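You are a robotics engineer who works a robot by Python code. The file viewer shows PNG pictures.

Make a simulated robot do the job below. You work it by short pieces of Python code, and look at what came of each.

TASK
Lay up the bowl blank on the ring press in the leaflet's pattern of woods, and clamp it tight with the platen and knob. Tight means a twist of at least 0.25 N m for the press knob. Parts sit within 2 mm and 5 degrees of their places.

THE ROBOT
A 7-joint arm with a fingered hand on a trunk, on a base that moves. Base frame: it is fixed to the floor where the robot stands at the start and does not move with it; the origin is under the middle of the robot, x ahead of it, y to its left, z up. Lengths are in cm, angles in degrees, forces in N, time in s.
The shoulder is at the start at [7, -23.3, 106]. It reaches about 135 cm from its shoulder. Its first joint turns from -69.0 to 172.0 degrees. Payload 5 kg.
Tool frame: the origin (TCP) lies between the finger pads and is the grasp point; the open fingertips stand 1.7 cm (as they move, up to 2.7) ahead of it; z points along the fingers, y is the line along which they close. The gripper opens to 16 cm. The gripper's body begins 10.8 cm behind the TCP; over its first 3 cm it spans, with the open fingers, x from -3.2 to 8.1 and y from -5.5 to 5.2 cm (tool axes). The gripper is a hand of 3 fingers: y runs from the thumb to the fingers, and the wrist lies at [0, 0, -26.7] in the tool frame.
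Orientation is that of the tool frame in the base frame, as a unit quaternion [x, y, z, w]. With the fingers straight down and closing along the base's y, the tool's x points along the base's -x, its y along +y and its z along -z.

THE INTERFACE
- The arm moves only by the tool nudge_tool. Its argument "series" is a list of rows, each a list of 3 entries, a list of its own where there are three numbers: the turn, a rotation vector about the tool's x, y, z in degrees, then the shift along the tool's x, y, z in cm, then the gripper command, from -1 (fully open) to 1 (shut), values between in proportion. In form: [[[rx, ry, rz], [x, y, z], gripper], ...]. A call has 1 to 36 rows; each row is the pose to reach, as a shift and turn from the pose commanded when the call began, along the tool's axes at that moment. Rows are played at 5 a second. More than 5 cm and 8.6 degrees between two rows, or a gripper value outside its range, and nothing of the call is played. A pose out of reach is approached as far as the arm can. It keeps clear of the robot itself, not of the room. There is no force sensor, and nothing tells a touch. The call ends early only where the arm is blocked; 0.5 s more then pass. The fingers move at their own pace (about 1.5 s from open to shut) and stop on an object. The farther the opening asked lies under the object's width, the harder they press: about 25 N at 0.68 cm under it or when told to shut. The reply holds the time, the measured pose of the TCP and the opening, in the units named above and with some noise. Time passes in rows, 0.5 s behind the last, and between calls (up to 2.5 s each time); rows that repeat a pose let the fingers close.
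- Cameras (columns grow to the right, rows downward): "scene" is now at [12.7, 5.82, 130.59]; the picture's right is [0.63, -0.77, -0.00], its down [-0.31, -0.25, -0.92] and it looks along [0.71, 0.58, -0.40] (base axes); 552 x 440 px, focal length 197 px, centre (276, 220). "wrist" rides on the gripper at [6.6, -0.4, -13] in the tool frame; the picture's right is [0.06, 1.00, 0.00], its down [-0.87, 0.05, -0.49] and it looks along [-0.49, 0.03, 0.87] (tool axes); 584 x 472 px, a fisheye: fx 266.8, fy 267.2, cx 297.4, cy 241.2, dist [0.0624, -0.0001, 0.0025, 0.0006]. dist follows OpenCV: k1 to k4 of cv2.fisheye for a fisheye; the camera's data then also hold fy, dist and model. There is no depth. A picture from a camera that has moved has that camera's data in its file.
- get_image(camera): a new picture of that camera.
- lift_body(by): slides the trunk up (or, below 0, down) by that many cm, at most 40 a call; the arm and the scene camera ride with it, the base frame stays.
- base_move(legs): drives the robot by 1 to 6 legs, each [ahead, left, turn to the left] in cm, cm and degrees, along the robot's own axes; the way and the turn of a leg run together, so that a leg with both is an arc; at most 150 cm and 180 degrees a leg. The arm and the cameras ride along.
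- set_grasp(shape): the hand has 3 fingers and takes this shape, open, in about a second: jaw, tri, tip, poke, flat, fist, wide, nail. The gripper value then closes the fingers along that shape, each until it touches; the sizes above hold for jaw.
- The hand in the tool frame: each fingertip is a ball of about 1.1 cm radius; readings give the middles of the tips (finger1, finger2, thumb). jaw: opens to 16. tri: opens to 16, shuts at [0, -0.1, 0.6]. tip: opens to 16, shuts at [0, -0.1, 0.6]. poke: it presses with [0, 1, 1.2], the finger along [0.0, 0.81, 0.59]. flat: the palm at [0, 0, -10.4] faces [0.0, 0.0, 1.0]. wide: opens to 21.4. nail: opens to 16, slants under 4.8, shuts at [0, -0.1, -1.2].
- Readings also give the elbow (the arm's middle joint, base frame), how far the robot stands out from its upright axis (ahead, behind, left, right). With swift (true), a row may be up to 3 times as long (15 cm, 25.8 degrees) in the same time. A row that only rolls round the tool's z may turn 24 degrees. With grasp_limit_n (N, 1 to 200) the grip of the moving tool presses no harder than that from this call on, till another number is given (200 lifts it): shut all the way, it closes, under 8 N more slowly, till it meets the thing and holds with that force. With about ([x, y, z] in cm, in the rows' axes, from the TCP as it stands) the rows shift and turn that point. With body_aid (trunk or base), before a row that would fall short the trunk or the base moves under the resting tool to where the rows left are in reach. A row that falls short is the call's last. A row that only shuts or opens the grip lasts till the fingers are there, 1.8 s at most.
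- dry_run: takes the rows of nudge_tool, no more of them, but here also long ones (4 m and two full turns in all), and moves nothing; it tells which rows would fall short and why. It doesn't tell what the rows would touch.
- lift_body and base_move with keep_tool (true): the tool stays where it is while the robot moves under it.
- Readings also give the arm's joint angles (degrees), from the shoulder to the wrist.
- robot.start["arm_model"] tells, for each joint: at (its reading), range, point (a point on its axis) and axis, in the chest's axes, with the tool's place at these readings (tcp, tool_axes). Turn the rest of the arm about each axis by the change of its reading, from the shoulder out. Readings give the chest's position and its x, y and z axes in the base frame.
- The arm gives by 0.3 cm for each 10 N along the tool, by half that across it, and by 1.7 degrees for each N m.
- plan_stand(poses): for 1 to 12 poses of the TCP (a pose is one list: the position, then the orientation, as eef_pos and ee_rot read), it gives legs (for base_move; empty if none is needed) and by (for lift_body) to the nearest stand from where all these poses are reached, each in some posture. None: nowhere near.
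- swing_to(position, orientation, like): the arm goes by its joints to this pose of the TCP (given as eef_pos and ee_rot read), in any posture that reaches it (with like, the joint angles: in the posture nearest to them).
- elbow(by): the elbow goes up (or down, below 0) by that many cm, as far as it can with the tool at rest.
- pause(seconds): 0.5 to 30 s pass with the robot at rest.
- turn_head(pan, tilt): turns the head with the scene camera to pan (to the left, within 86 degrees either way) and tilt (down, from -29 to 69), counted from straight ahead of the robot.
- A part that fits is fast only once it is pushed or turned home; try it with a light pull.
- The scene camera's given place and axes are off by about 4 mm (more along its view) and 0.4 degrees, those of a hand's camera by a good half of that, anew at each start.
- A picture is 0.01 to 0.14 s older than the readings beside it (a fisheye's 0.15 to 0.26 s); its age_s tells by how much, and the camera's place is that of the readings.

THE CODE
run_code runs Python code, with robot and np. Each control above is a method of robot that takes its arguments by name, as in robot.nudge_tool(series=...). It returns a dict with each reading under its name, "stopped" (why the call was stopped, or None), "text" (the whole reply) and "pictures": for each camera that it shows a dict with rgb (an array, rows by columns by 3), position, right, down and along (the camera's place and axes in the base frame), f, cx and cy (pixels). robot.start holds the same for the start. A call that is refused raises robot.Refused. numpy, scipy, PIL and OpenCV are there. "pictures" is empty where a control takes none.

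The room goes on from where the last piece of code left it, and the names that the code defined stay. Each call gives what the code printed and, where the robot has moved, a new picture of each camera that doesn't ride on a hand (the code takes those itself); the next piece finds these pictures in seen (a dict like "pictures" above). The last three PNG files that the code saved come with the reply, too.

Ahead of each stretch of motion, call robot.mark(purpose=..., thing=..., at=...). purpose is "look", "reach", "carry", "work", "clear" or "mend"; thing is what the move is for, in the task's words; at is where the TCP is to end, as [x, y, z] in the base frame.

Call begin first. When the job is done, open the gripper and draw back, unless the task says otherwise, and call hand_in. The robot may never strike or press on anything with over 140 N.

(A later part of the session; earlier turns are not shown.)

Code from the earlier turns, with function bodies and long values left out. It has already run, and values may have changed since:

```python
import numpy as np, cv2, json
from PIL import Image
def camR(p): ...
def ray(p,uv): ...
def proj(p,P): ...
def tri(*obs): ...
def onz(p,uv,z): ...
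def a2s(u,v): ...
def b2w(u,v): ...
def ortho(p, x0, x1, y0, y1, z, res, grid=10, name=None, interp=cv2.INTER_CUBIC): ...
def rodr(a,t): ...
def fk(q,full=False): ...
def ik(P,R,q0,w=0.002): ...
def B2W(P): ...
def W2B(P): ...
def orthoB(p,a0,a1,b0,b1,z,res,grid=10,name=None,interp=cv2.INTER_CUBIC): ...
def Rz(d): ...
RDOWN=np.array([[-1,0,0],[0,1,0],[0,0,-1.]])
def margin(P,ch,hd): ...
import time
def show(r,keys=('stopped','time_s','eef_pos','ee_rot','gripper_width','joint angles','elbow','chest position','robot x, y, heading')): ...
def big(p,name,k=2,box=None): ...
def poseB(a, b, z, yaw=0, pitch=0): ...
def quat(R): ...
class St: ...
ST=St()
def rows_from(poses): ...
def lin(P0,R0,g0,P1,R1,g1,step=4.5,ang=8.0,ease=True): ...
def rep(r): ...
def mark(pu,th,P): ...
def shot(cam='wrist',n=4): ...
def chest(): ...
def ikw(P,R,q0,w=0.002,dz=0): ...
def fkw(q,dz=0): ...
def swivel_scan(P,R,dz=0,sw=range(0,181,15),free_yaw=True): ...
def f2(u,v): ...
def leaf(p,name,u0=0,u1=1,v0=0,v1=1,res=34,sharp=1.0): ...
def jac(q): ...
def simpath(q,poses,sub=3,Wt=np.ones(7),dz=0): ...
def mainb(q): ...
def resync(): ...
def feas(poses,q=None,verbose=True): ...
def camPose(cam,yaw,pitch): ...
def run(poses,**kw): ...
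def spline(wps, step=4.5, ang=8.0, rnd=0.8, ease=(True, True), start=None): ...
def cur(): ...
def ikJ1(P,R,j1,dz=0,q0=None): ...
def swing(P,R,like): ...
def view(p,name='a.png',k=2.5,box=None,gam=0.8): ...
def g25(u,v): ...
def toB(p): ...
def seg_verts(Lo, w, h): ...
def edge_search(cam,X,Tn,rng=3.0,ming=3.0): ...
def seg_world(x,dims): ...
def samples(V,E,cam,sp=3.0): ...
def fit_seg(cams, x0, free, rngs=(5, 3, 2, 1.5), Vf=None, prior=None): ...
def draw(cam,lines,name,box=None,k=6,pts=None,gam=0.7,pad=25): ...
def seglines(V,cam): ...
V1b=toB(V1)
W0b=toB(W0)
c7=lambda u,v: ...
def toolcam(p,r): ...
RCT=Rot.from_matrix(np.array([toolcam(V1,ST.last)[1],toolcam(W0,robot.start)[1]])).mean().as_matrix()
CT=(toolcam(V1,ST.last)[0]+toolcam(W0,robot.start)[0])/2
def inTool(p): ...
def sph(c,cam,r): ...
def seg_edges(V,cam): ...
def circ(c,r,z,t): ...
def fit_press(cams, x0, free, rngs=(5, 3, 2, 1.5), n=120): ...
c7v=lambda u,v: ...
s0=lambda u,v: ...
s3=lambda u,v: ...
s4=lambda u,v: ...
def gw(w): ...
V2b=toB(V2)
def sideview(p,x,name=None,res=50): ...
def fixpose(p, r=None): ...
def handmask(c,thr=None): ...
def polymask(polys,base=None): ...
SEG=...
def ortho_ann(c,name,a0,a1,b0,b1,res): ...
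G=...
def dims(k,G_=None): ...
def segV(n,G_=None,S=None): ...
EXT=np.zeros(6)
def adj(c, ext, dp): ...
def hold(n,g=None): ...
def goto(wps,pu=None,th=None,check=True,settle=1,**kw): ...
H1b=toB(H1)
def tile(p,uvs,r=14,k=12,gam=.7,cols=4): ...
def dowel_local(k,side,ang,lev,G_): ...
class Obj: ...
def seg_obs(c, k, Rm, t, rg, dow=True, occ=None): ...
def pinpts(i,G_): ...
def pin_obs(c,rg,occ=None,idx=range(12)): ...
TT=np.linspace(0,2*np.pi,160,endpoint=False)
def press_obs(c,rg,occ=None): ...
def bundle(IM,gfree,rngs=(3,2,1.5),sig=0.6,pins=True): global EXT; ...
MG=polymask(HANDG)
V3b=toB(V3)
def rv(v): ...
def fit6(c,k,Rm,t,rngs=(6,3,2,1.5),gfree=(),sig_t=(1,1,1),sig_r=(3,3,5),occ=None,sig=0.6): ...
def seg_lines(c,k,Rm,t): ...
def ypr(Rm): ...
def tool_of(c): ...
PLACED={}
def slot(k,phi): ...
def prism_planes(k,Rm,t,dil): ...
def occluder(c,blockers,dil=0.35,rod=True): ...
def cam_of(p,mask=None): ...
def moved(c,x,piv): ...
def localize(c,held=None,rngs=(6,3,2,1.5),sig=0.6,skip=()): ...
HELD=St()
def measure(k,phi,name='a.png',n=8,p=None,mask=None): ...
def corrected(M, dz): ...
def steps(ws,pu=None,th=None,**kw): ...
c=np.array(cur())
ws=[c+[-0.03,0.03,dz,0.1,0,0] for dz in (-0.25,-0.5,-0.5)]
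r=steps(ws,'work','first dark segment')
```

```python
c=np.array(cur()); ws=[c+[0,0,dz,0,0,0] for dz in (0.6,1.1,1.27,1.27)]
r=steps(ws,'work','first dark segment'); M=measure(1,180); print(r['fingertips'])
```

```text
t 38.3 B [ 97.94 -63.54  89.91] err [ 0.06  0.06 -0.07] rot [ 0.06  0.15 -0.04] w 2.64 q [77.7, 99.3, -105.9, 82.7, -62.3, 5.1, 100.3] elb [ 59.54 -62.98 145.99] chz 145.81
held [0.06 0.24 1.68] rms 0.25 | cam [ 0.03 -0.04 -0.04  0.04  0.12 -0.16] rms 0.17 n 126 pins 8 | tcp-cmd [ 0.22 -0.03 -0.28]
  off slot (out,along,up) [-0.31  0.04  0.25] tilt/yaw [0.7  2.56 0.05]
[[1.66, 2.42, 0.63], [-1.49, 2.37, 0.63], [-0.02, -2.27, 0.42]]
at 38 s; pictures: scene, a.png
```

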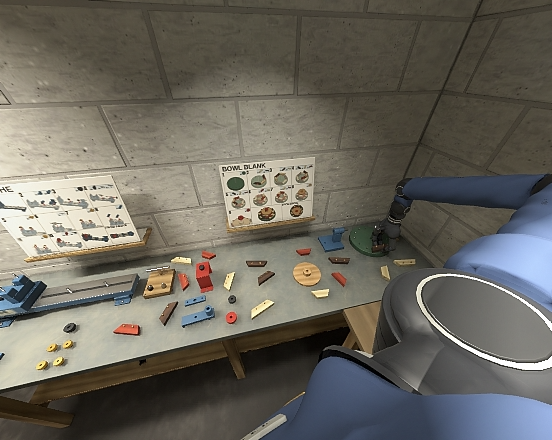

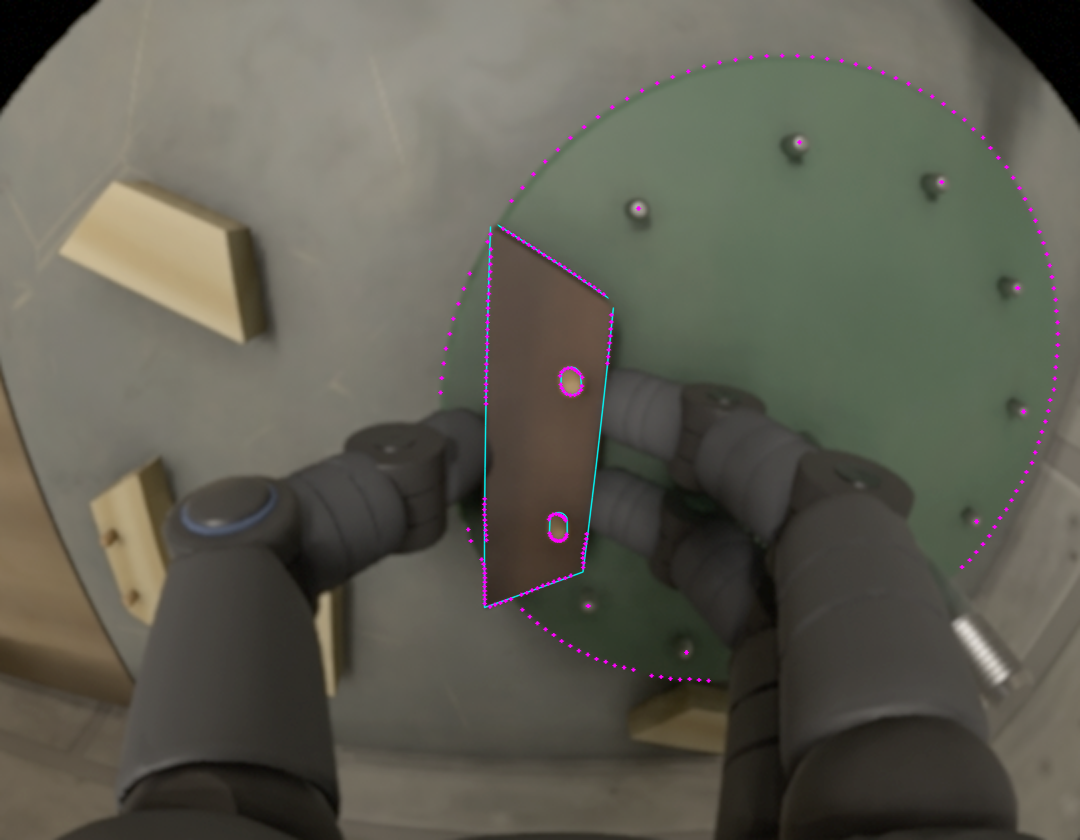

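```python
c=np.array(cur()); g=gw(4.2)
ws=[np.r_[c[:2],c[2]-0.4,c[3:]],np.r_[c[:2],c[2]-0.75,c[3:5],g],np.r_[c[:2],c[2]-0.75,c[3:5],g],np.r_[c[:2],c[2]-0.75,c[3:5],g],np.r_[c[:2],c[2]-0.75,c[3:5],g]]
r=steps(ws,'clear','first dark segment'); M2=measure(1,180,mask=MG|V3b['mask']); print(r['fingertips'],M2['Pt'],M['Pt'])
```

```text
t 39.8 B [ 97.87 -63.52  89.77] err [-0.01  0.08  0.54] rot [ 0.14 -0.31 -0.04] w 4.47 q [77.4, 99.4, -106.2, 82.8, -61.3, 5.2, 100.5] elb [ 59.03 -63.01 145.82] chz 145.85
held [-0.02  0.37  1.57] rms 0.24 | cam [ 0.02 -0.08 -0.19  0.01  0.2  -0.17] rms 0.19 n 125 pins 8 | tcp-cmd [0.07 0.04 0.32]
  off slot (out,along,up) [-0.3   0.05  0.22] tilt/yaw [ 0.8   3.18 -0.07]
[[1.48, 3.13, 0.45], [-1.46, 2.96, 0.56], [-0.03, -3.53, 0.48]] [ 97.95 -63.56  89.56] [ 98.09 -63.63  89.71]
at 40 s; pictures: scene, a.png
```

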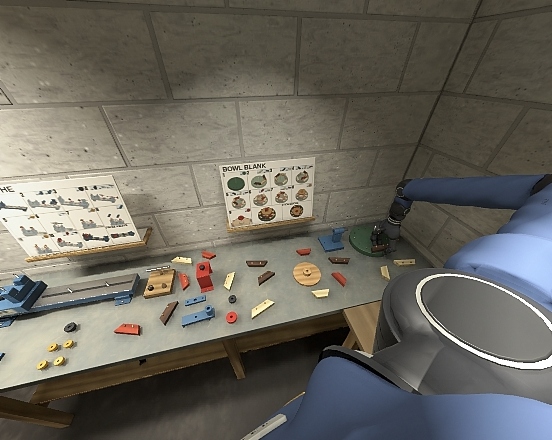

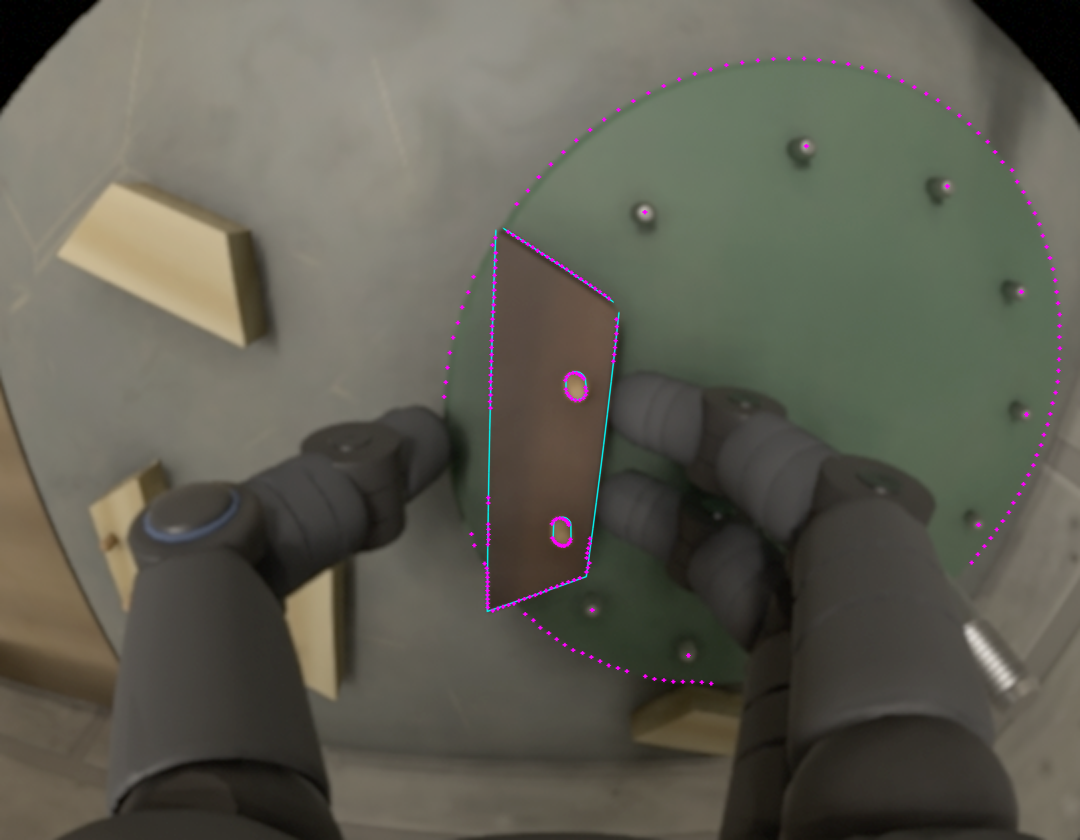

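```python
G.update(ap1=8.43,seat=0.22)
def slot(k,phi):
    ph=phi+G['pth']-15; z=G['pz']+G['seat']+sum(G['h%d'%j] for j in range(1,k))
    return Rz(ph),np.array([G['pa']+G['ap%d'%k]*np.cos(np.radians(ph)),G['pb']+G['ap%d'%k]*np.sin(np.radians(ph)),z])
PLACED['dL1']=(1,)+slot(1,180)
c=cur(); s=SEG['cL1']; go=gw(4.6)
wps=[(c[0],c[1],94.5,c[3],0,c[5]),(87,-40,96,-82,0,go),(s[0]+1,s[1]-5,95,s[2]+90,0,go),(s[0],s[1],90.5,s[2]+90,0,go)]
feas(spline([c]+wps))
r=goto(wps,'reach','cream long segment',step=4.2,rnd=0.8)
MO=polymask([[(210,1030),(240,640),(380,590),(460,530),(600,500),(650,550),(595,630),(595,680),(440,750),(510,1070)],[(970,1070),(1010,810),(910,720),(835,630),(850,500),(900,460),(1070,490),(1250,620),(1350,1040)]])
PICS={}
def look_pick(n,name='a.png',rngs=(8,4,2,1.5)):
    p=shot(n=8); c=cam_of(p,MO); s=SEG[n]; k=s[3]
    Rm,t,inf=fit6(c,k,Rz(s[2]),[s[0],s[1],G['zt']],rngs=rngs,sig_t=(1,1,.3),sig_r=(.15,.15,5))
    Pt,Rt=tool_of(c); PICS.setdefault(n,[]).append(p)
    print(n,'at',t,ypr(Rm),'rms %.2f'%inf['rms'],'n',len(inf['m']),'sd',inf['sd'][:3],'tcp-cmd',Pt-W2B(ST.P),'in tool',Rt.T@(t-Pt))
    if name: draw(c,seg_lines(c,k,Rm,t),name,box=(30,0,570,420),k=2,pts=inf['m'])
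    return dict(c=c,R=Rm,t=t,Pt=Pt,Rt=Rt,k=k,n=n)
K=look_pick('cL1')
```

```text
n 19 maxerr 0.00 min margins [88. 43. 37. 10.  7. 95.  7.] end [  82.   54. -110.  130.  -72.  -20.  165.]
t 45.3 B [80.64  4.45 90.45] err [-0.02 -0.22 -0.05] rot [-0.14  0.18 -0.12] w 4.57 q [81.9, 54.5, -109.2, 130.7, -73.1, -20.3, 165.9] elb [ 90.95 -34.58 139.45] chz 145.43
cL1 at [80.64  4.32 84.97] [   0.02   -0.02 -156.34] rms 0.26 n 148 sd [0.01 0.01 0.03] tcp-cmd [ 0.08 -0.09 -0.02] in tool [-0.2  -0.17  5.51]
at 45 s; pictures: scene, a.png
```

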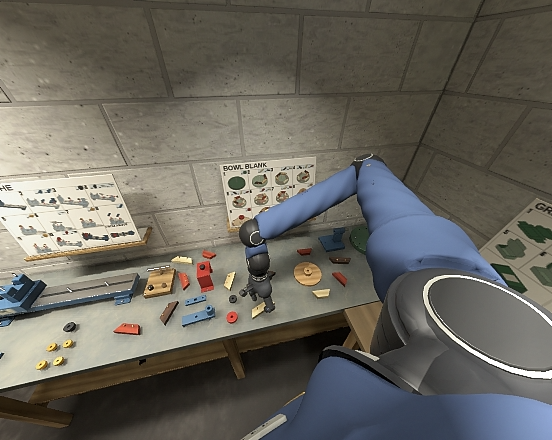

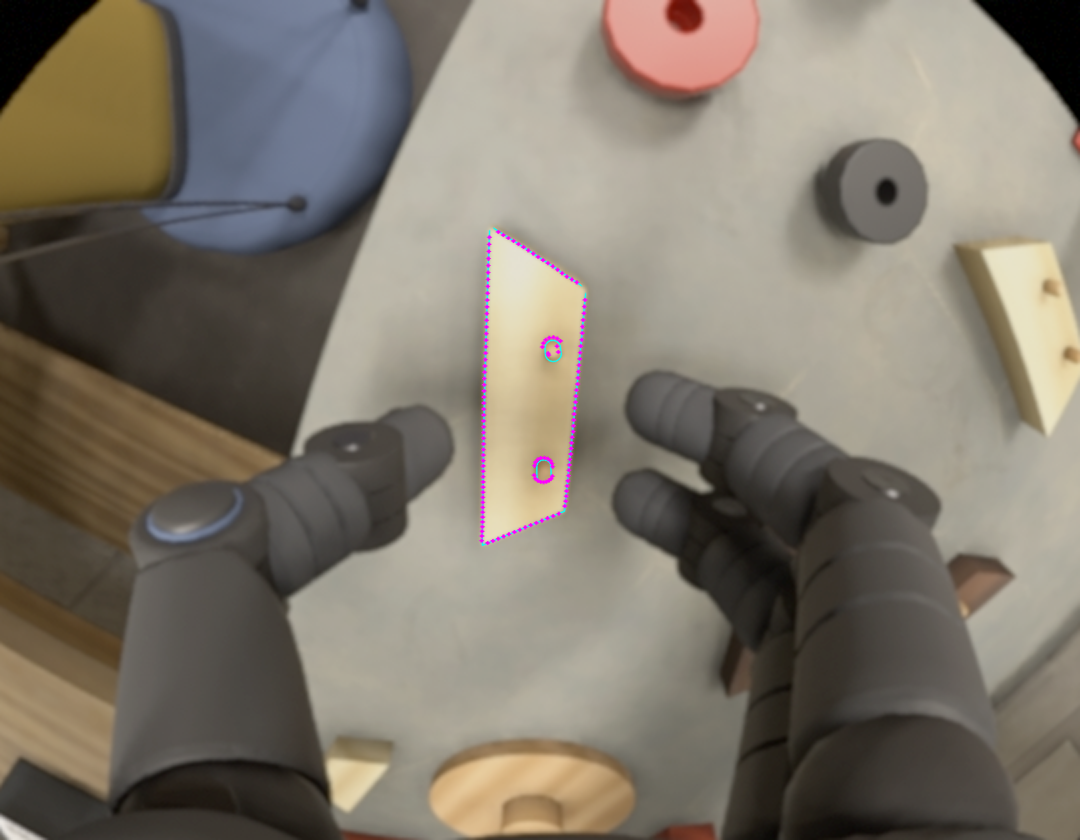

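```python
def grasp(K,thing,z=87.0,dx=0.0,dy=0.1):
    c=cur(); yawp=ypr(K['R'])[2]; yt=ypr(K['Rt']@RDOWN.T)[2]
    dyaw=((yawp+90-yt)+90)%180-90; off=K['t']-K['Pt']; yaw=c[3]+dyaw
    Rt=Rz(yaw)@RDOWN; sh=-(Rt@[dx,dy,0])
    w=[c[0]+off[0]+sh[0],c[1]+off[1]+sh[1],z,yaw,0,c[5]]
    mid=[w[0],w[1],z+1.9,yaw,0,c[5]]
    path=spline([c,mid,w],step=1.5,rnd=0.5); path+=[path[-1],(path[-1][0],path[-1][1],1.0)]
    mark('reach',thing,path[-1][0]); r=run(path); ST.yaw=yaw; rep(r)
    if ST.bad: raise RuntimeError('short')
    HELD.k=K['k']; HELD.n=K['n']; HELD.R=Rt.T@Rz(yaw+(yawp-yaw+90+90)//180*180-90); HELD.t=np.array([dx,0.22,z-G['zt']])
    print('width',r['gripper_width'],r['fingertips'],'held R',ypr(Rt@HELD.R),yawp)
    if not 2.3<r['gripper_width']<3.4: raise RuntimeError('grip')
def hoverpose(k,phi,yaw,out=0.0,along=0.0,up=1.25):
    Rs,ts=slot(k,phi); yaw=yaw+G['pth']-15; Rt=Rz(yaw)@RDOWN
    e=ypr(Rs.T@Rt@HELD.R)[2]; assert abs(e)<5,e
    P=ts+Rs@[out,along,up]-Rt@HELD.t
    return [P[0]-0.08,P[1]-0.04,P[2]+0.08,yaw,0,1.0]
grasp(K,'cream long segment')
c=cur(); h=hoverpose(1,240,-30,out=0.2,along=0.45); print(np.array(h))
wps=[(c[0],c[1],93,c[3],0,1),(84,-25,96,-55,0,1),(92,-60,96,-35,0,1),(h[0]-.3,h[1]-.6,95.5,h[3],0,1),h]
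r=goto(wps,'carry','cream long segment',step=4.2,rnd=0.8,settle=2)
M=measure(1,240)
```

```text
t 48.0 B [80.42  4.36 86.94] err [-0.05 -0.01 -0.06] rot [-0.14  0.18 -0.18] w 2.52 q [78.6, 54.2, -109.8, 128.5, -70.8, -23.1, 163.5] elb [ 90.3  -34.32 137.41] chz 145.43
width 2.52 [[1.53, 2.27, 0.65], [-1.4, 2.3, 0.66], [-0.02, -2.28, 0.37]] held R [   0.      0.   -156.36] -156.34218773498645
[102.61 -71.47  91.18 -30.21   0.     1.  ]
t 54.1 B [102.76 -71.57  91.28] err [ 0.15 -0.1   0.1 ] rot [-0.16 -0.03 -0.12] w 2.46 q [81.6, 94.3, -108.6, 65.6, -65.1, 11.0, 29.5] elb [ 63.63 -61.05 144.59] chz 145.58
held [0.13 0.12 1.86] rms 0.25 | cam [ 0.33 -0.18 -0.04  0.01  0.21  0.24] rms 0.35 n 291 pins 5 | tcp-cmd [ 0.3  -0.32 -0.13]
  off slot (out,along,up) [0.51 0.68 1.21] tilt/yaw [ 1.09 -0.52  0.36]
at 54 s; pictures: scene, a.png
```

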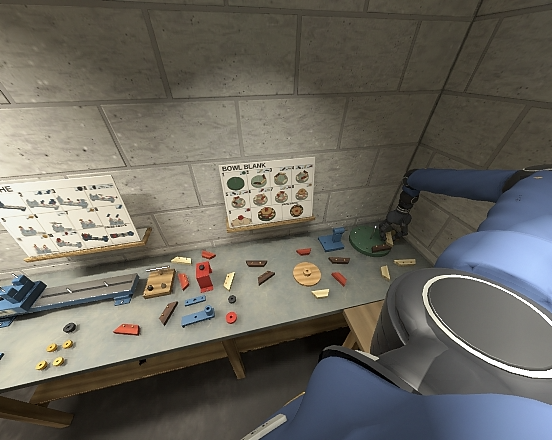

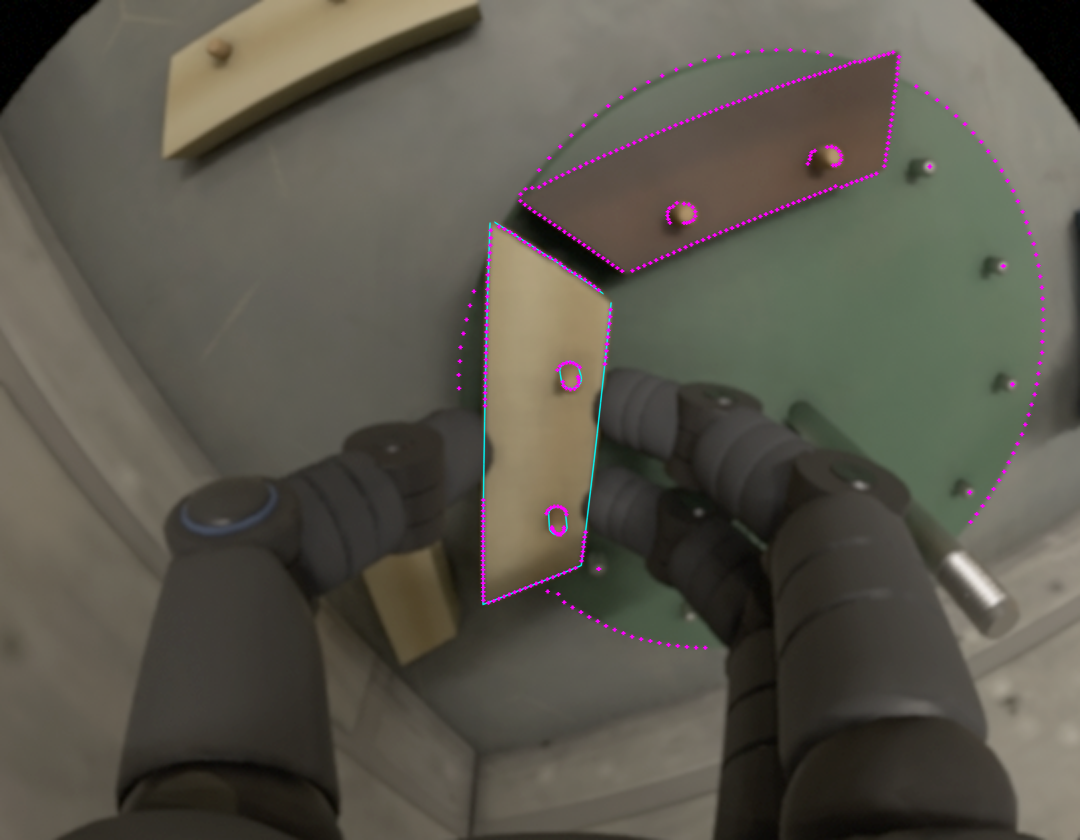

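```python
c=cam_of(M['p']); Pt,Rt=tool_of(c); held=(1,Rt@HELD.R,Pt+Rt@HELD.t)
c2,i2=localize(c,held,skip=('dL1',)); print(i2['x'],i2['sd'],i2['rms'])
Pt,Rt=tool_of(c2); held=(1,Rt@HELD.R,Pt+Rt@HELD.t); Rs,ts=slot(1,180)
Rm,t,inf=fit6(c2,1,Rs,ts,occ=occluder(c2,[held])); print('dL1',Rs.T@(t-ts),ypr(Rs.T@Rm),inf['rms'],inf['sd'])
Rs2,ts2=slot(1,240); print('held',Rs2.T@(held[2]-ts2),ypr(Rs2.T@held[1]))
draw(c2,seg_lines(c2,1,Rs,ts)+[circ((G['pa'],G['pb']),G['pR'],G['pz'],TT)],'a.png',box=(260,10,520,170),k=6,pts=inf['m']);
```

```text
[ 0.21 -0.14 -0.04 -0.03  0.01 -0.2 ] [0.03 0.03 0.03 0.11 0.12 0.15] 0.1704785300918611
dL1 [ 0.02 -0.12 -0.08] [-2.39  1.46 -0.49] 0.27356275881969955 [0.02 0.01 0.03 0.39 0.92 0.08]
held [0.53 0.56 1.21] [ 1.28 -0.46 -0.08]
at 54 s; pictures: a.png
```

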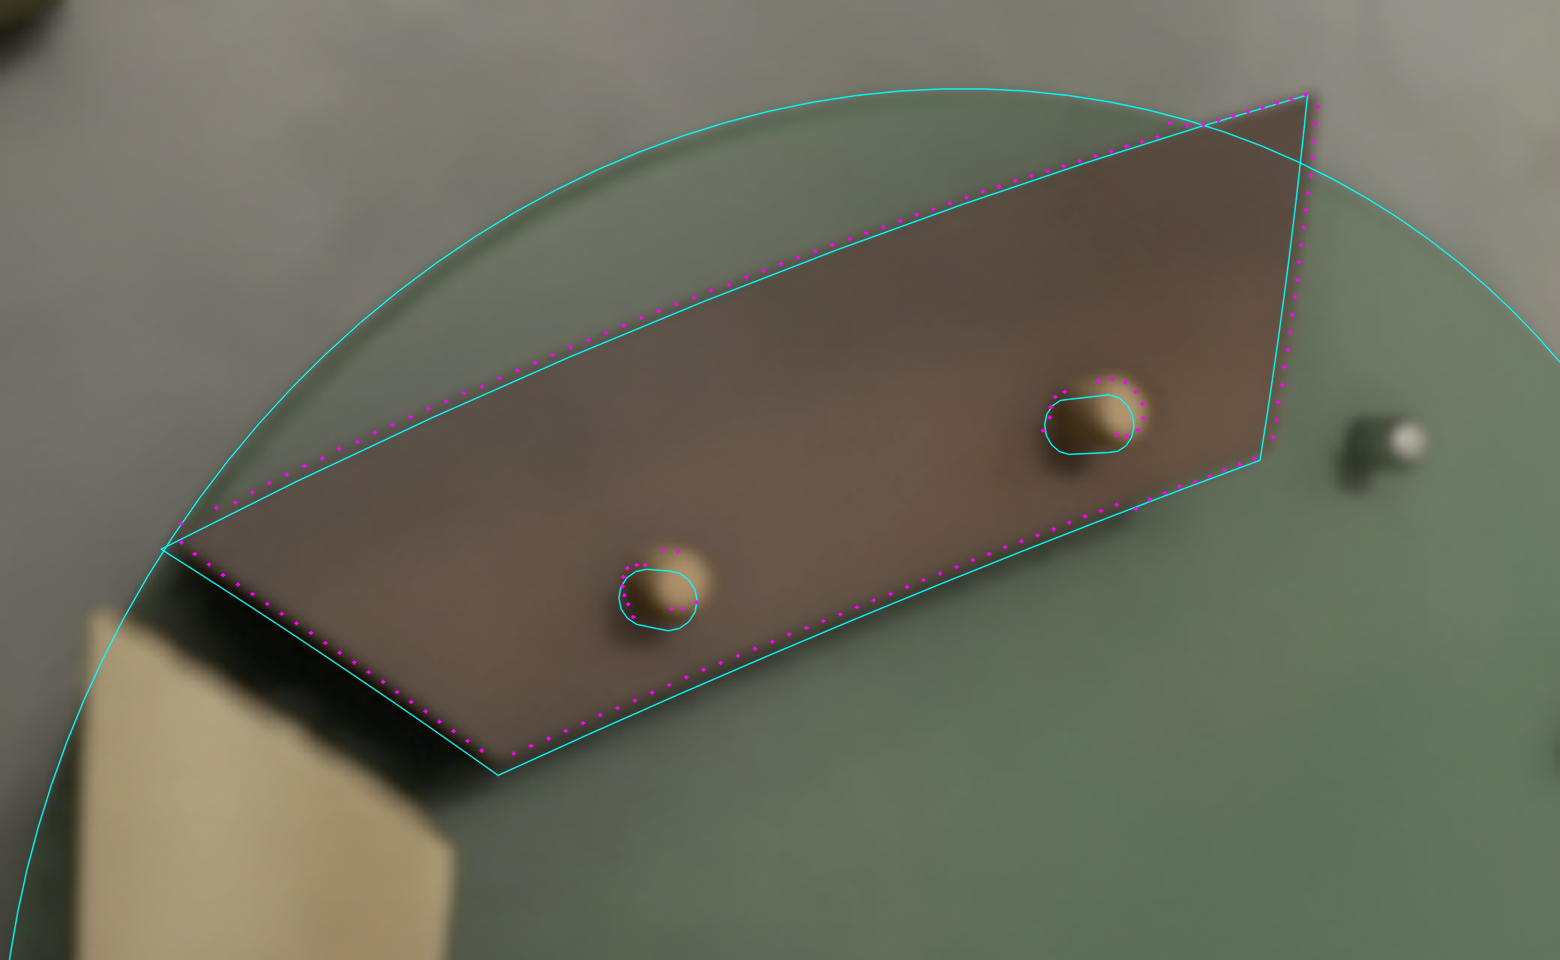

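```python
from scipy.sparse import lil_matrix
OBJ={}  # key -> dict(k,R,t,sig): free pose with priors; or dict(k,slot=phi)
def objpose(o,x,G_):
    if 'slot' in o:
        k=o['k']; ph=o['slot']+G_['pth']-15; z=G_['pz']+G_['seat']+sum(G_['h%d'%j] for j in range(1,k))
        R0=Rz(ph); t0=np.array([G_['pa'],G_['pb'],z])+R0[:,0]*G_['ap%d'%k]
    elif o.get('flat'): R0=o['R']; t0=np.r_[o['t'][:2],G_['zt']]
    else: R0,t0=o['R'],o['t']
    return R0@rv(x[3:]),t0+R0@x[:3]
def flat(n): s=SEG[n]; OBJ[n]=dict(k=s[3],R=Rz(s[2]),t=np.array([s[0],s[1],0]),flat=True,sig=np.array([2,2,.005,.02,.02,5]),x=np.zeros(6)); return n
def bundle2(IM,gfree,rngs=(3,2,1.5),sig=0.6,apply=True,verbose=True,gsig={}):
    global EXT
    names=sorted({n for c,ns in IM for n in ns if n not in('press','pins')}); nG=len(gfree); G0=dict(G)
    for c,_ in IM: c.setdefault('dp',np.zeros(6))
    SG=np.array([OBJ[n]['sig'] for n in names]); oi={n:nG+6+6*i for i,n in enumerate(names)}; o2=nG+6+6*len(names)
    for rg in rngs:
        obs=[]
        for k,(c0,ns) in enumerate(IM):
            c=adj(c0,EXT,c0['dp']); bl={n:(OBJ[n]['k'],)+objpose(OBJ[n],OBJ[n]['x'],G) for n in ns if n in OBJ}
            for n in ns:
                occ=occluder(c,[v for m_,v in bl.items() if m_!=n])
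                if n=='press': obs+=[(k,None)+o for o in press_obs(c,rg,occ)]
                elif n=='pins':
                    i,m=pin_obs(c,rg+1,occ)
                    for d in ([1.,0],[0,1.]): obs.append((k,None,(lambda G_,i=i:pinpts(i,G_)),m,np.tile(d,(len(i),1)),np.full(len(i),1.5)))
                else: obs.append((k,n)+seg_obs(c,*bl[n],rg,occ=occ))
        obs=[o for o in obs if len(o[3])]
        x0=np.r_[[G[k] for k in gfree],EXT,np.ravel([OBJ[n]['x'] for n in names]),np.ravel([c['dp'] for c,_ in IM])]
        gs=np.array([gsig.get(k,1.0) for k in gfree]); g0=np.array([G0[k] for k in gfree])
        def f(x):
            G_=dict(G); G_.update(zip(gfree,x[:nG])); ext=x[nG:nG+6]; dp=x[o2:].reshape(-1,6)
            cs=[adj(c,ext,dp[k]) for k,(c,_) in enumerate(IM)]; r=[]; PS={n:objpose(OBJ[n],x[oi[n]:oi[n]+6],G_) for n in names}
            for k,n,loc,m,nr,w in obs:
                X=loc(G_)
                if n: X=X@PS[n][0].T+PS[n][1]
                r.append(((proj(cs[k],X)-m)*nr).sum(1)*w)
            r=np.concatenate(r); s_=0.3*rg; r=np.sign(r)*np.sqrt(np.log1p((r/s_)**2))*s_/sig
            return np.r_[r,(x[:nG]-g0)/gs,ext[:3]/0.2,ext[3:]/0.23,x[nG+6:o2]/SG.ravel(),(dp/[.09,.09,.09,.12,.12,.15]).ravel()]
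        nr_=sum(len(o[3]) for o in obs); Sp=np.zeros((nr_+len(x0),len(x0)),bool); i0=0
        for k,n,loc,m,_,_ in obs:
            sl=slice(i0,i0+len(m)); i0+=len(m); Sp[sl,:nG+6]=True; Sp[sl,o2+6*k:o2+6*k+6]=True
            if n: Sp[sl,oi[n]:oi[n]+6]=True
        Sp[nr_:]=np.eye(len(x0),dtype=bool)
        from scipy.optimize._numdiff import approx_derivative,group_columns
        from scipy.sparse import csr_matrix
        Sp=csr_matrix(Sp); grp=group_columns(Sp); x=x0.copy()
        for it in range(3):
            r0=f(x); J=approx_derivative(f,x,method='2-point',abs_step=1e-5,f0=r0,sparsity=(Sp,grp)); Hs=(J.T@J).toarray(); dx=-np.linalg.solve(Hs,J.T@r0)
            for a_ in (1,.5,.25,0):
                if (f(x+a_*dx)**2).sum()<=(r0**2).sum(): break
            x=x+a_*dx
        G.update(zip(gfree,x[:nG])); EXT=x[nG:nG+6].copy()
        for n in names: OBJ[n]['x']=x[oi[n]:oi[n]+6].copy()
        for k,(c,_) in enumerate(IM): c['dp']=x[o2+6*k:o2+6*k+6].copy()
    sd=np.sqrt(np.diag(np.linalg.inv(Hs)))
    print('rms %.3f'%(np.sqrt(np.mean(f(x)[:nr_]**2))*sig),{k:'%.2f±%.2f'%(G[k],s_) for k,s_ in zip(gfree,sd)}); print('ext',EXT,sd[nG:nG+6])
    if verbose:
        print(x[o2:].reshape(-1,6))
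        for n in names:
            if not OBJ[n].get('flat'): print(n,OBJ[n]['x'],sd[oi[n]:oi[n]+6])
def addcam(p,mask): c=toB(p); c['mask']=mask; return c
def addheld(key,M,k): OBJ[key]=dict(k=k,R=M['R'].copy(),t=M['t'].copy(),sig=np.array([1,1,1,3,3,3.]),x=np.zeros(6)); return key
for n in ['dL1','dL2','rS1','rS2','cS1','cS2','cL2','cL3']: flat(n)
OBJ['P180']=dict(k=1,slot=180,sig=np.array([.1,.1,.1,3,3,1]),x=np.zeros(6))
OBJ['h0']=dict(k=1,R=Rz(180.5),t=np.array([98.67,-63.52,89.64]),sig=np.array([1,1,1,3,3,3.]),x=np.zeros(6))
H1b['mask']=MG; cM2=addcam(M2['p'],MG|MO); cM=addcam(M['p'],MG); addheld('h1',M,1); cM['dp']=np.array([.21,-.14,-.04,0,0,0])
IM=[(W0b,['press','dL1','dL2','rS1','rS2','cS1','cS2','cL2','cL3']),(V1b,['press','pins','dL1','dL2','rS1','cS1','cS2','rS2']),(V2b,['press','pins','dL1','rS1','rS2']),(V3b,['dL1','rS1','cL3','press']),(H1b,['press','pins','cS2','cL3','h0']),(cM2,['press','pins','cS2','P180']),(cM,['press','pins','P180','h1','cL2'])]
GF=['zt','h1','h3','w1','w3','L1','L3','pa','pb','pz','pR','pr','pth','ph','ds1','du1','dh','dr']
t0=time.time(); bundle2(IM,GF,rngs=(4,3,2,1.5)); print(time.time()-t0)
```

```text
rms 0.247 {'zt': '85.25±0.19', 'h1': '1.60±0.02', 'h3': '1.66±0.01', 'w1': '3.03±0.01', 'w3': '3.19±0.01', 'L1': '11.50±0.03', 'L3': '8.37±0.02', 'pa': '106.56±0.10', 'pb': '-63.55±0.09', 'pz': '87.87±0.19', 'pR': '11.50±0.03', 'pr': '9.05±0.02', 'pth': '14.81±0.13', 'ph': '0.86±0.02', 'ds1': '2.15±0.01', 'du1': '-0.60±0.01', 'dh': '0.88±0.03', 'dr': '0.23±0.01'}
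ext [-0.14 -0.03  0.02  0.06 -0.06  0.05] [0.09 0.09 0.19 0.06 0.07 0.11]
[[ 0.05 -0.06  0.09 -0.   -0.14  0.01]
 [-0.02  0.03 -0.05  0.07  0.01  0.07]
 [-0.06  0.03  0.02  0.08  0.06  0.04]
 [-0.    0.06  0.22  0.05 -0.09 -0.13]
 [-0.04  0.03 -0.09  0.11  0.2  -0.  ]
 [ 0.01 -0.03 -0.17 -0.06  0.11 -0.13]
 [ 0.07 -0.05 -0.01  0.01 -0.04  0.12]]
P180 [ 0.05 -0.02  0.04 -0.37  0.06 -0.21] [0.02 0.02 0.03 0.21 0.53 0.09]
h0 [ 0.23 -0.06  0.15  0.06 -0.66 -0.16] [0.09 0.09 0.19 0.33 0.8  0.15]
h1 [ 0.14 -0.28  0.12 -0.31 -0.99 -0.18] [0.09 0.09 0.19 0.33 0.86 0.16]
7.815258026123047
at 54 s; pictures: none, as the robot has not moved
```

```python
OBJ['P180']['sig']=np.array([.02,.02,.02,.15,.15,.1]); OBJ['P180']['x'][:]=0
GF+=['ap1','seat']; bundle2(IM,GF,rngs=(2.5,1.5),verbose=False)
SLOTS={'dL1':(1,180)}
def refresh():
    for n,(k,phi) in SLOTS.items(): PLACED[n]=(k,)+slot(k,phi)
refresh()
M=measure(1,240,p=M['p'],name=None)
Rb,tb=objpose(OBJ['h1'],OBJ['h1']['x'],G); Rs,ts=slot(1,240); print('BA',Rs.T@(tb-ts),ypr(Rs.T@Rb))
```

```text
rms 0.247 {'zt': '85.25±0.19', 'h1': '1.59±0.02', 'h3': '1.66±0.01', 'w1': '3.03±0.01', 'w3': '3.19±0.01', 'L1': '11.51±0.03', 'L3': '8.38±0.02', 'pa': '106.56±0.10', 'pb': '-63.55±0.09', 'pz': '87.87±0.19', 'pR': '11.50±0.03', 'pr': '9.05±0.02', 'pth': '14.75±0.13', 'ph': '0.86±0.02', 'ds1': '2.15±0.01', 'du1': '-0.59±0.01', 'dh': '0.91±0.02', 'dr': '0.23±0.01', 'ap1': '8.48±0.03', 'seat': '0.26±0.03'}
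ext [-0.14 -0.03  0.01  0.06 -0.06  0.05] [0.09 0.09 0.19 0.06 0.07 0.11]
held [ 0.13 -0.01  1.77] rms 0.26 | cam [ 0.11 -0.02 -0.01 -0.03 -0.06  0.27] rms 0.26 n 292 pins 5 | tcp-cmd [ 0.07 -0.17 -0.1 ]
  off slot (out,along,up) [0.48 0.6  1.17] tilt/yaw [ 0.97 -1.33  0.37]
BA [0.49 0.59 1.17] [ 0.92 -1.51  0.25]
at 54 s; pictures: none, as the robot has not moved
```

```python
def insert(M,thing,dz=0.3,bias=(0,0),phi=None):
    c=np.array(cur()); w=np.array(corrected(M,dz)); up=M['d'][2]
    if phi is not None: w[:2]+=(Rz(phi)@[bias[0],bias[1],0])[:2]
    top=w.copy(); top[2]=w[2]-dz+min(up,1.08)
    ws=[c+(top-c)*t for t in (0.45,0.85,1.0)]+[top+(w-top)*t for t in (0.25,0.6,1,1)]
    return steps(ws,'work',thing)
r=insert(M,'cream long segment',bias=(0.03,0.02),phi=240); M=measure(1,240)
```

```text
t 55.6 B [102.46 -70.78  90.65] err [0.12 0.01 0.34] rot [-0.16 -0.03  0.25] w 2.49 q [81.0, 94.4, -108.8, 66.9, -64.1, 10.7, 30.8] elb [ 63.53 -61.05 144.82] chz 145.68
held [ 0.01 -0.04  1.9 ] rms 0.29 | cam [0.13 0.04 0.04 0.23 0.32 0.34] rms 0.26 n 279 pins 6 | tcp-cmd [ 0.15 -0.14  0.29]
  off slot (out,along,up) [-0.    0.18  0.57] tilt/yaw [ 1.38 -1.78  0.42]
at 56 s; pictures: scene, a.png
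```

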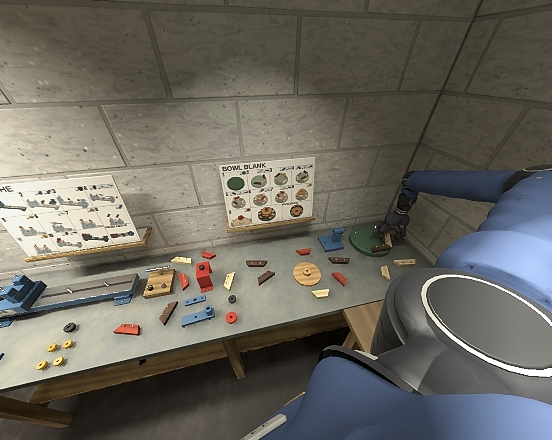

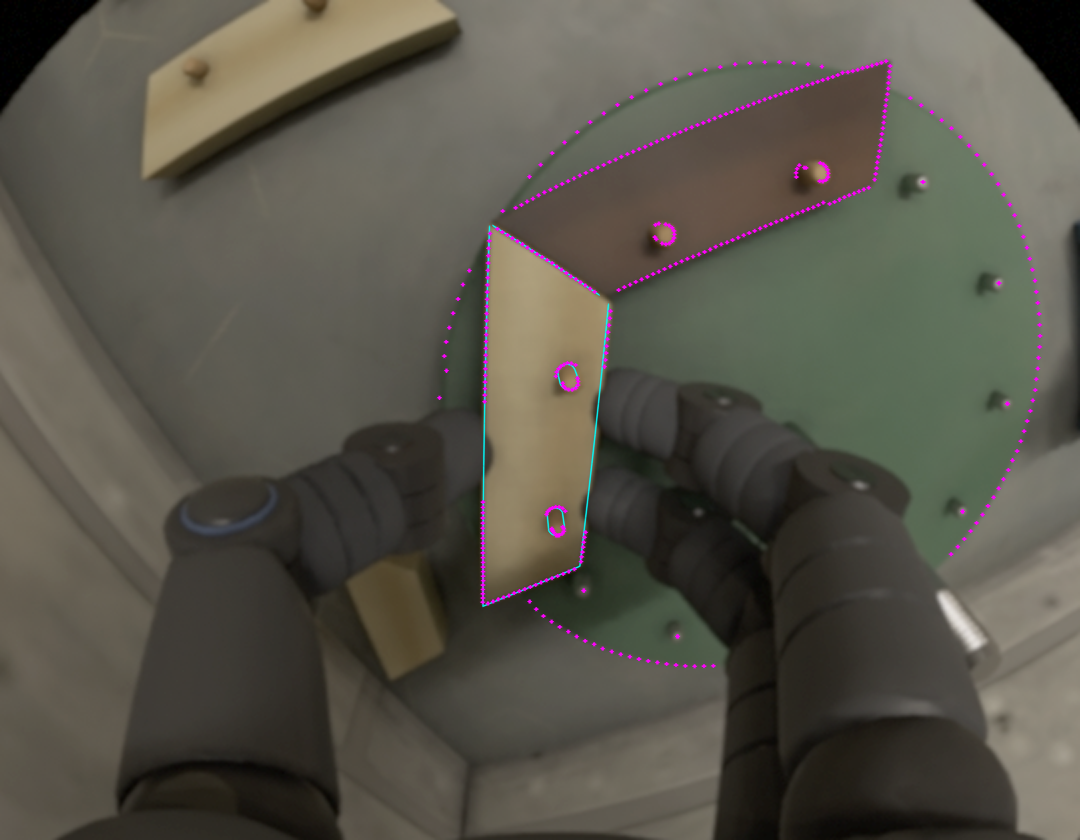

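```python
Mp=M
cs=[cam_of(cM),cam_of(Mp['p'])] if False else None
ims=[]
for p in (PICS['cL1'][0],{**cM},Mp['p']):
    q=inTool(p); q['position']=CT+EXT[:3]; Rn=RCT@rv(EXT[3:]); q['right'],q['down'],q['along']=Rn[:,0],Rn[:,1],Rn[:,2]
    V=seg_verts(*dims(1))@HELD.R.T+HELD.t
    ims.append(draw(q,[np.linspace(V[i],V[j],5) for i,j in [(0,1),(0,3),(1,2),(4,7),(5,6)]] if p is not PICS['cL1'][0] else [np.zeros((2,3))],None,box=(250,100,335,315),k=7,gam=.7))
Image.fromarray(np.hstack(ims)).save('a.png')
```

```text
at 56 s; pictures: a.png
```

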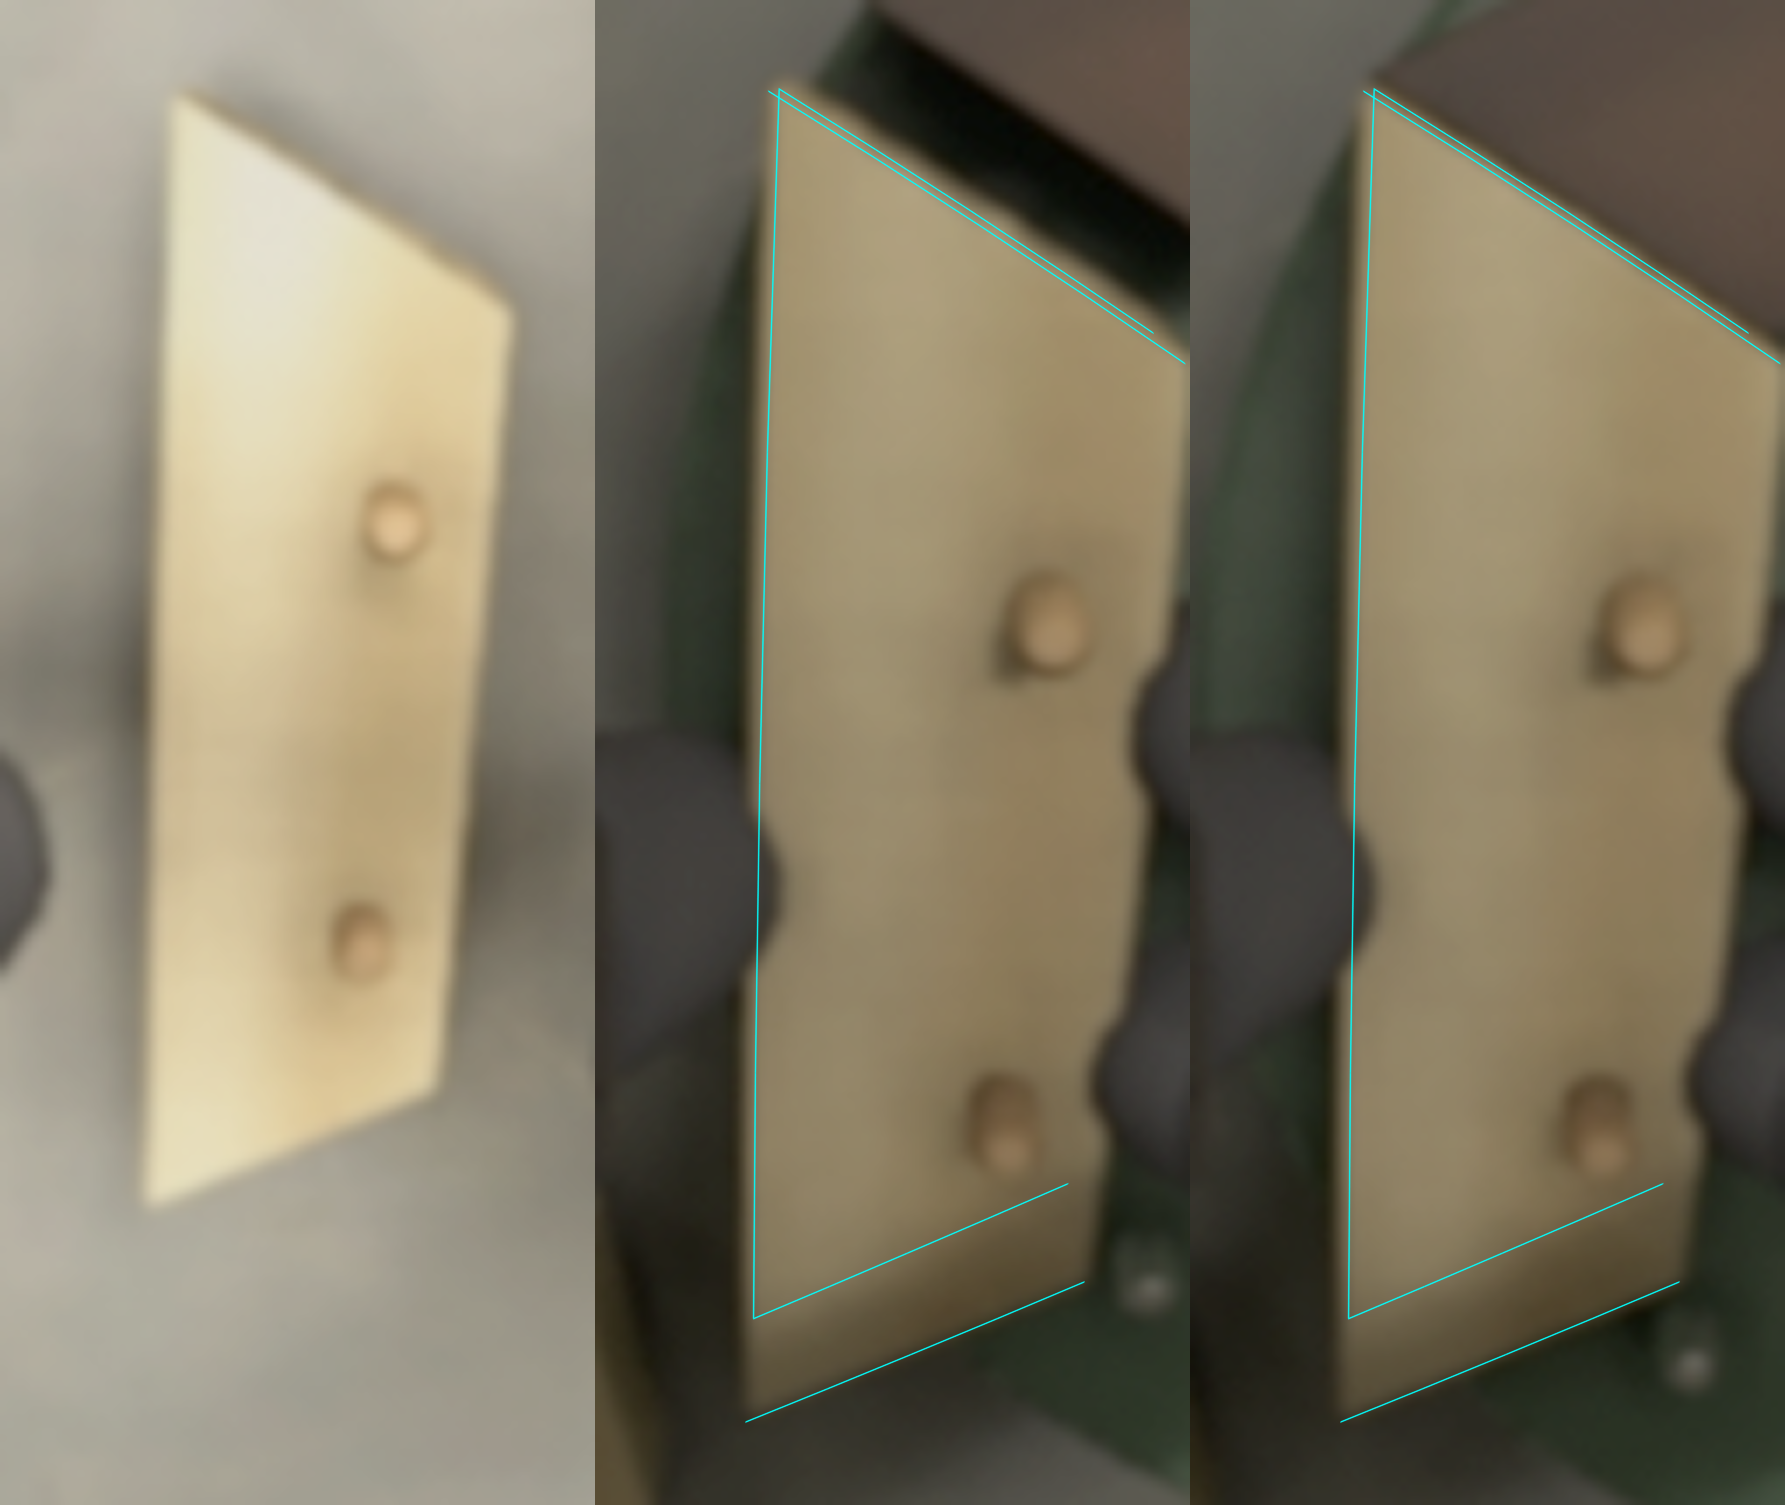

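```python
def rel(phi,offs,dyaw=0):
    c=np.array(cur()); out=[]
    for o in offs:
        w=c.copy(); w[:3]+=Rz(phi)@np.array(o[:3]); w[3]+=dyaw; out.append(w)
    return out
r=steps(rel(240,[(0,0,0.2),(0,-0.06,0.2),(0,-0.12,0.18),(0,-0.12,0.1),(0,-0.12,0.1)],-0.3),'mend','cream long segment'); M=measure(1,240)
```

```text
t 56.7 B [102.45 -70.79  90.65] err [ 0.22 -0.05  0.24] rot [-0.32 -0.05  0.1 ] w 2.49 q [81.0, 94.6, -108.7, 67.1, -64.2, 10.4, 31.3] elb [ 63.38 -61.38 144.48] chz 145.65
held [-0.01 -0.06  1.93] rms 0.30 | cam [ 0.06 -0.11 -0.01  0.19  0.41  0.3 ] rms 0.27 n 283 pins 6 | tcp-cmd [ 0.26 -0.24  0.15]
  off slot (out,along,up) [0.04 0.23 0.49] tilt/yaw [ 1.48 -2.05  0.27]
at 57 s; pictures: scene, a.png
```

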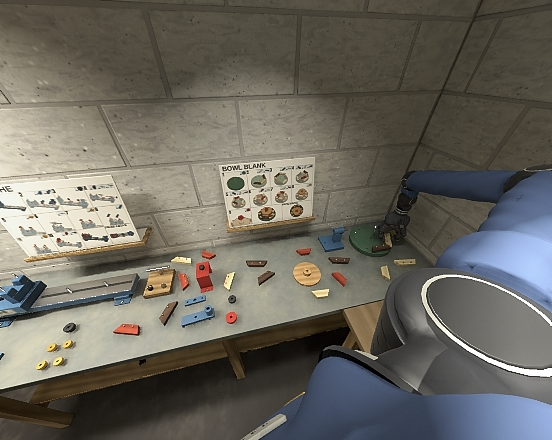

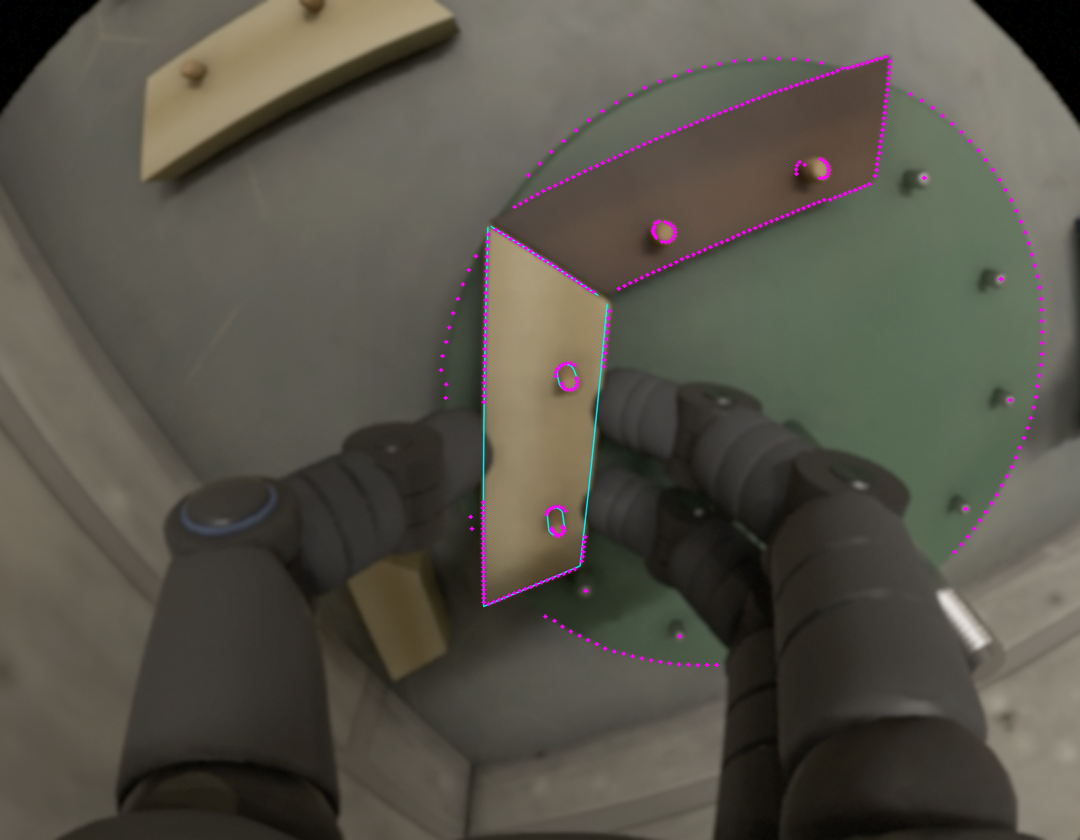

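```python
r=steps(rel(240,[(0,0.1,-0.1),(0,0.15,-0.35),(0,0.15,-0.6),(0,0.15,-0.6)],0.1),'work','cream long segment'); M=measure(1,240); print(r['fingertips'])
```

```text
t 57.6 B [102.38 -70.97  90.03] err [ 0.02 -0.16  0.22] rot [-0.25  0.04 -0.12] w 2.49 q [80.4, 94.2, -109.2, 66.7, -63.3, 11.1, 31.5] elb [ 63.64 -60.97 144.62] chz 145.65
held [-0.01 -0.06  1.92] rms 0.31 | cam [ 0.09 -0.11 -0.17  0.11  0.4   0.36] rms 0.28 n 284 pins 6 | tcp-cmd [ 0.13 -0.21  0.11]
  off slot (out,along,up) [ 0.09  0.25 -0.14] tilt/yaw [ 1.59 -1.89  0.25]
[[1.53, 2.27, 0.65], [-1.4, 2.3, 0.66], [-0.02, -2.28, 0.37]]
at 58 s; pictures: scene, a.png
```

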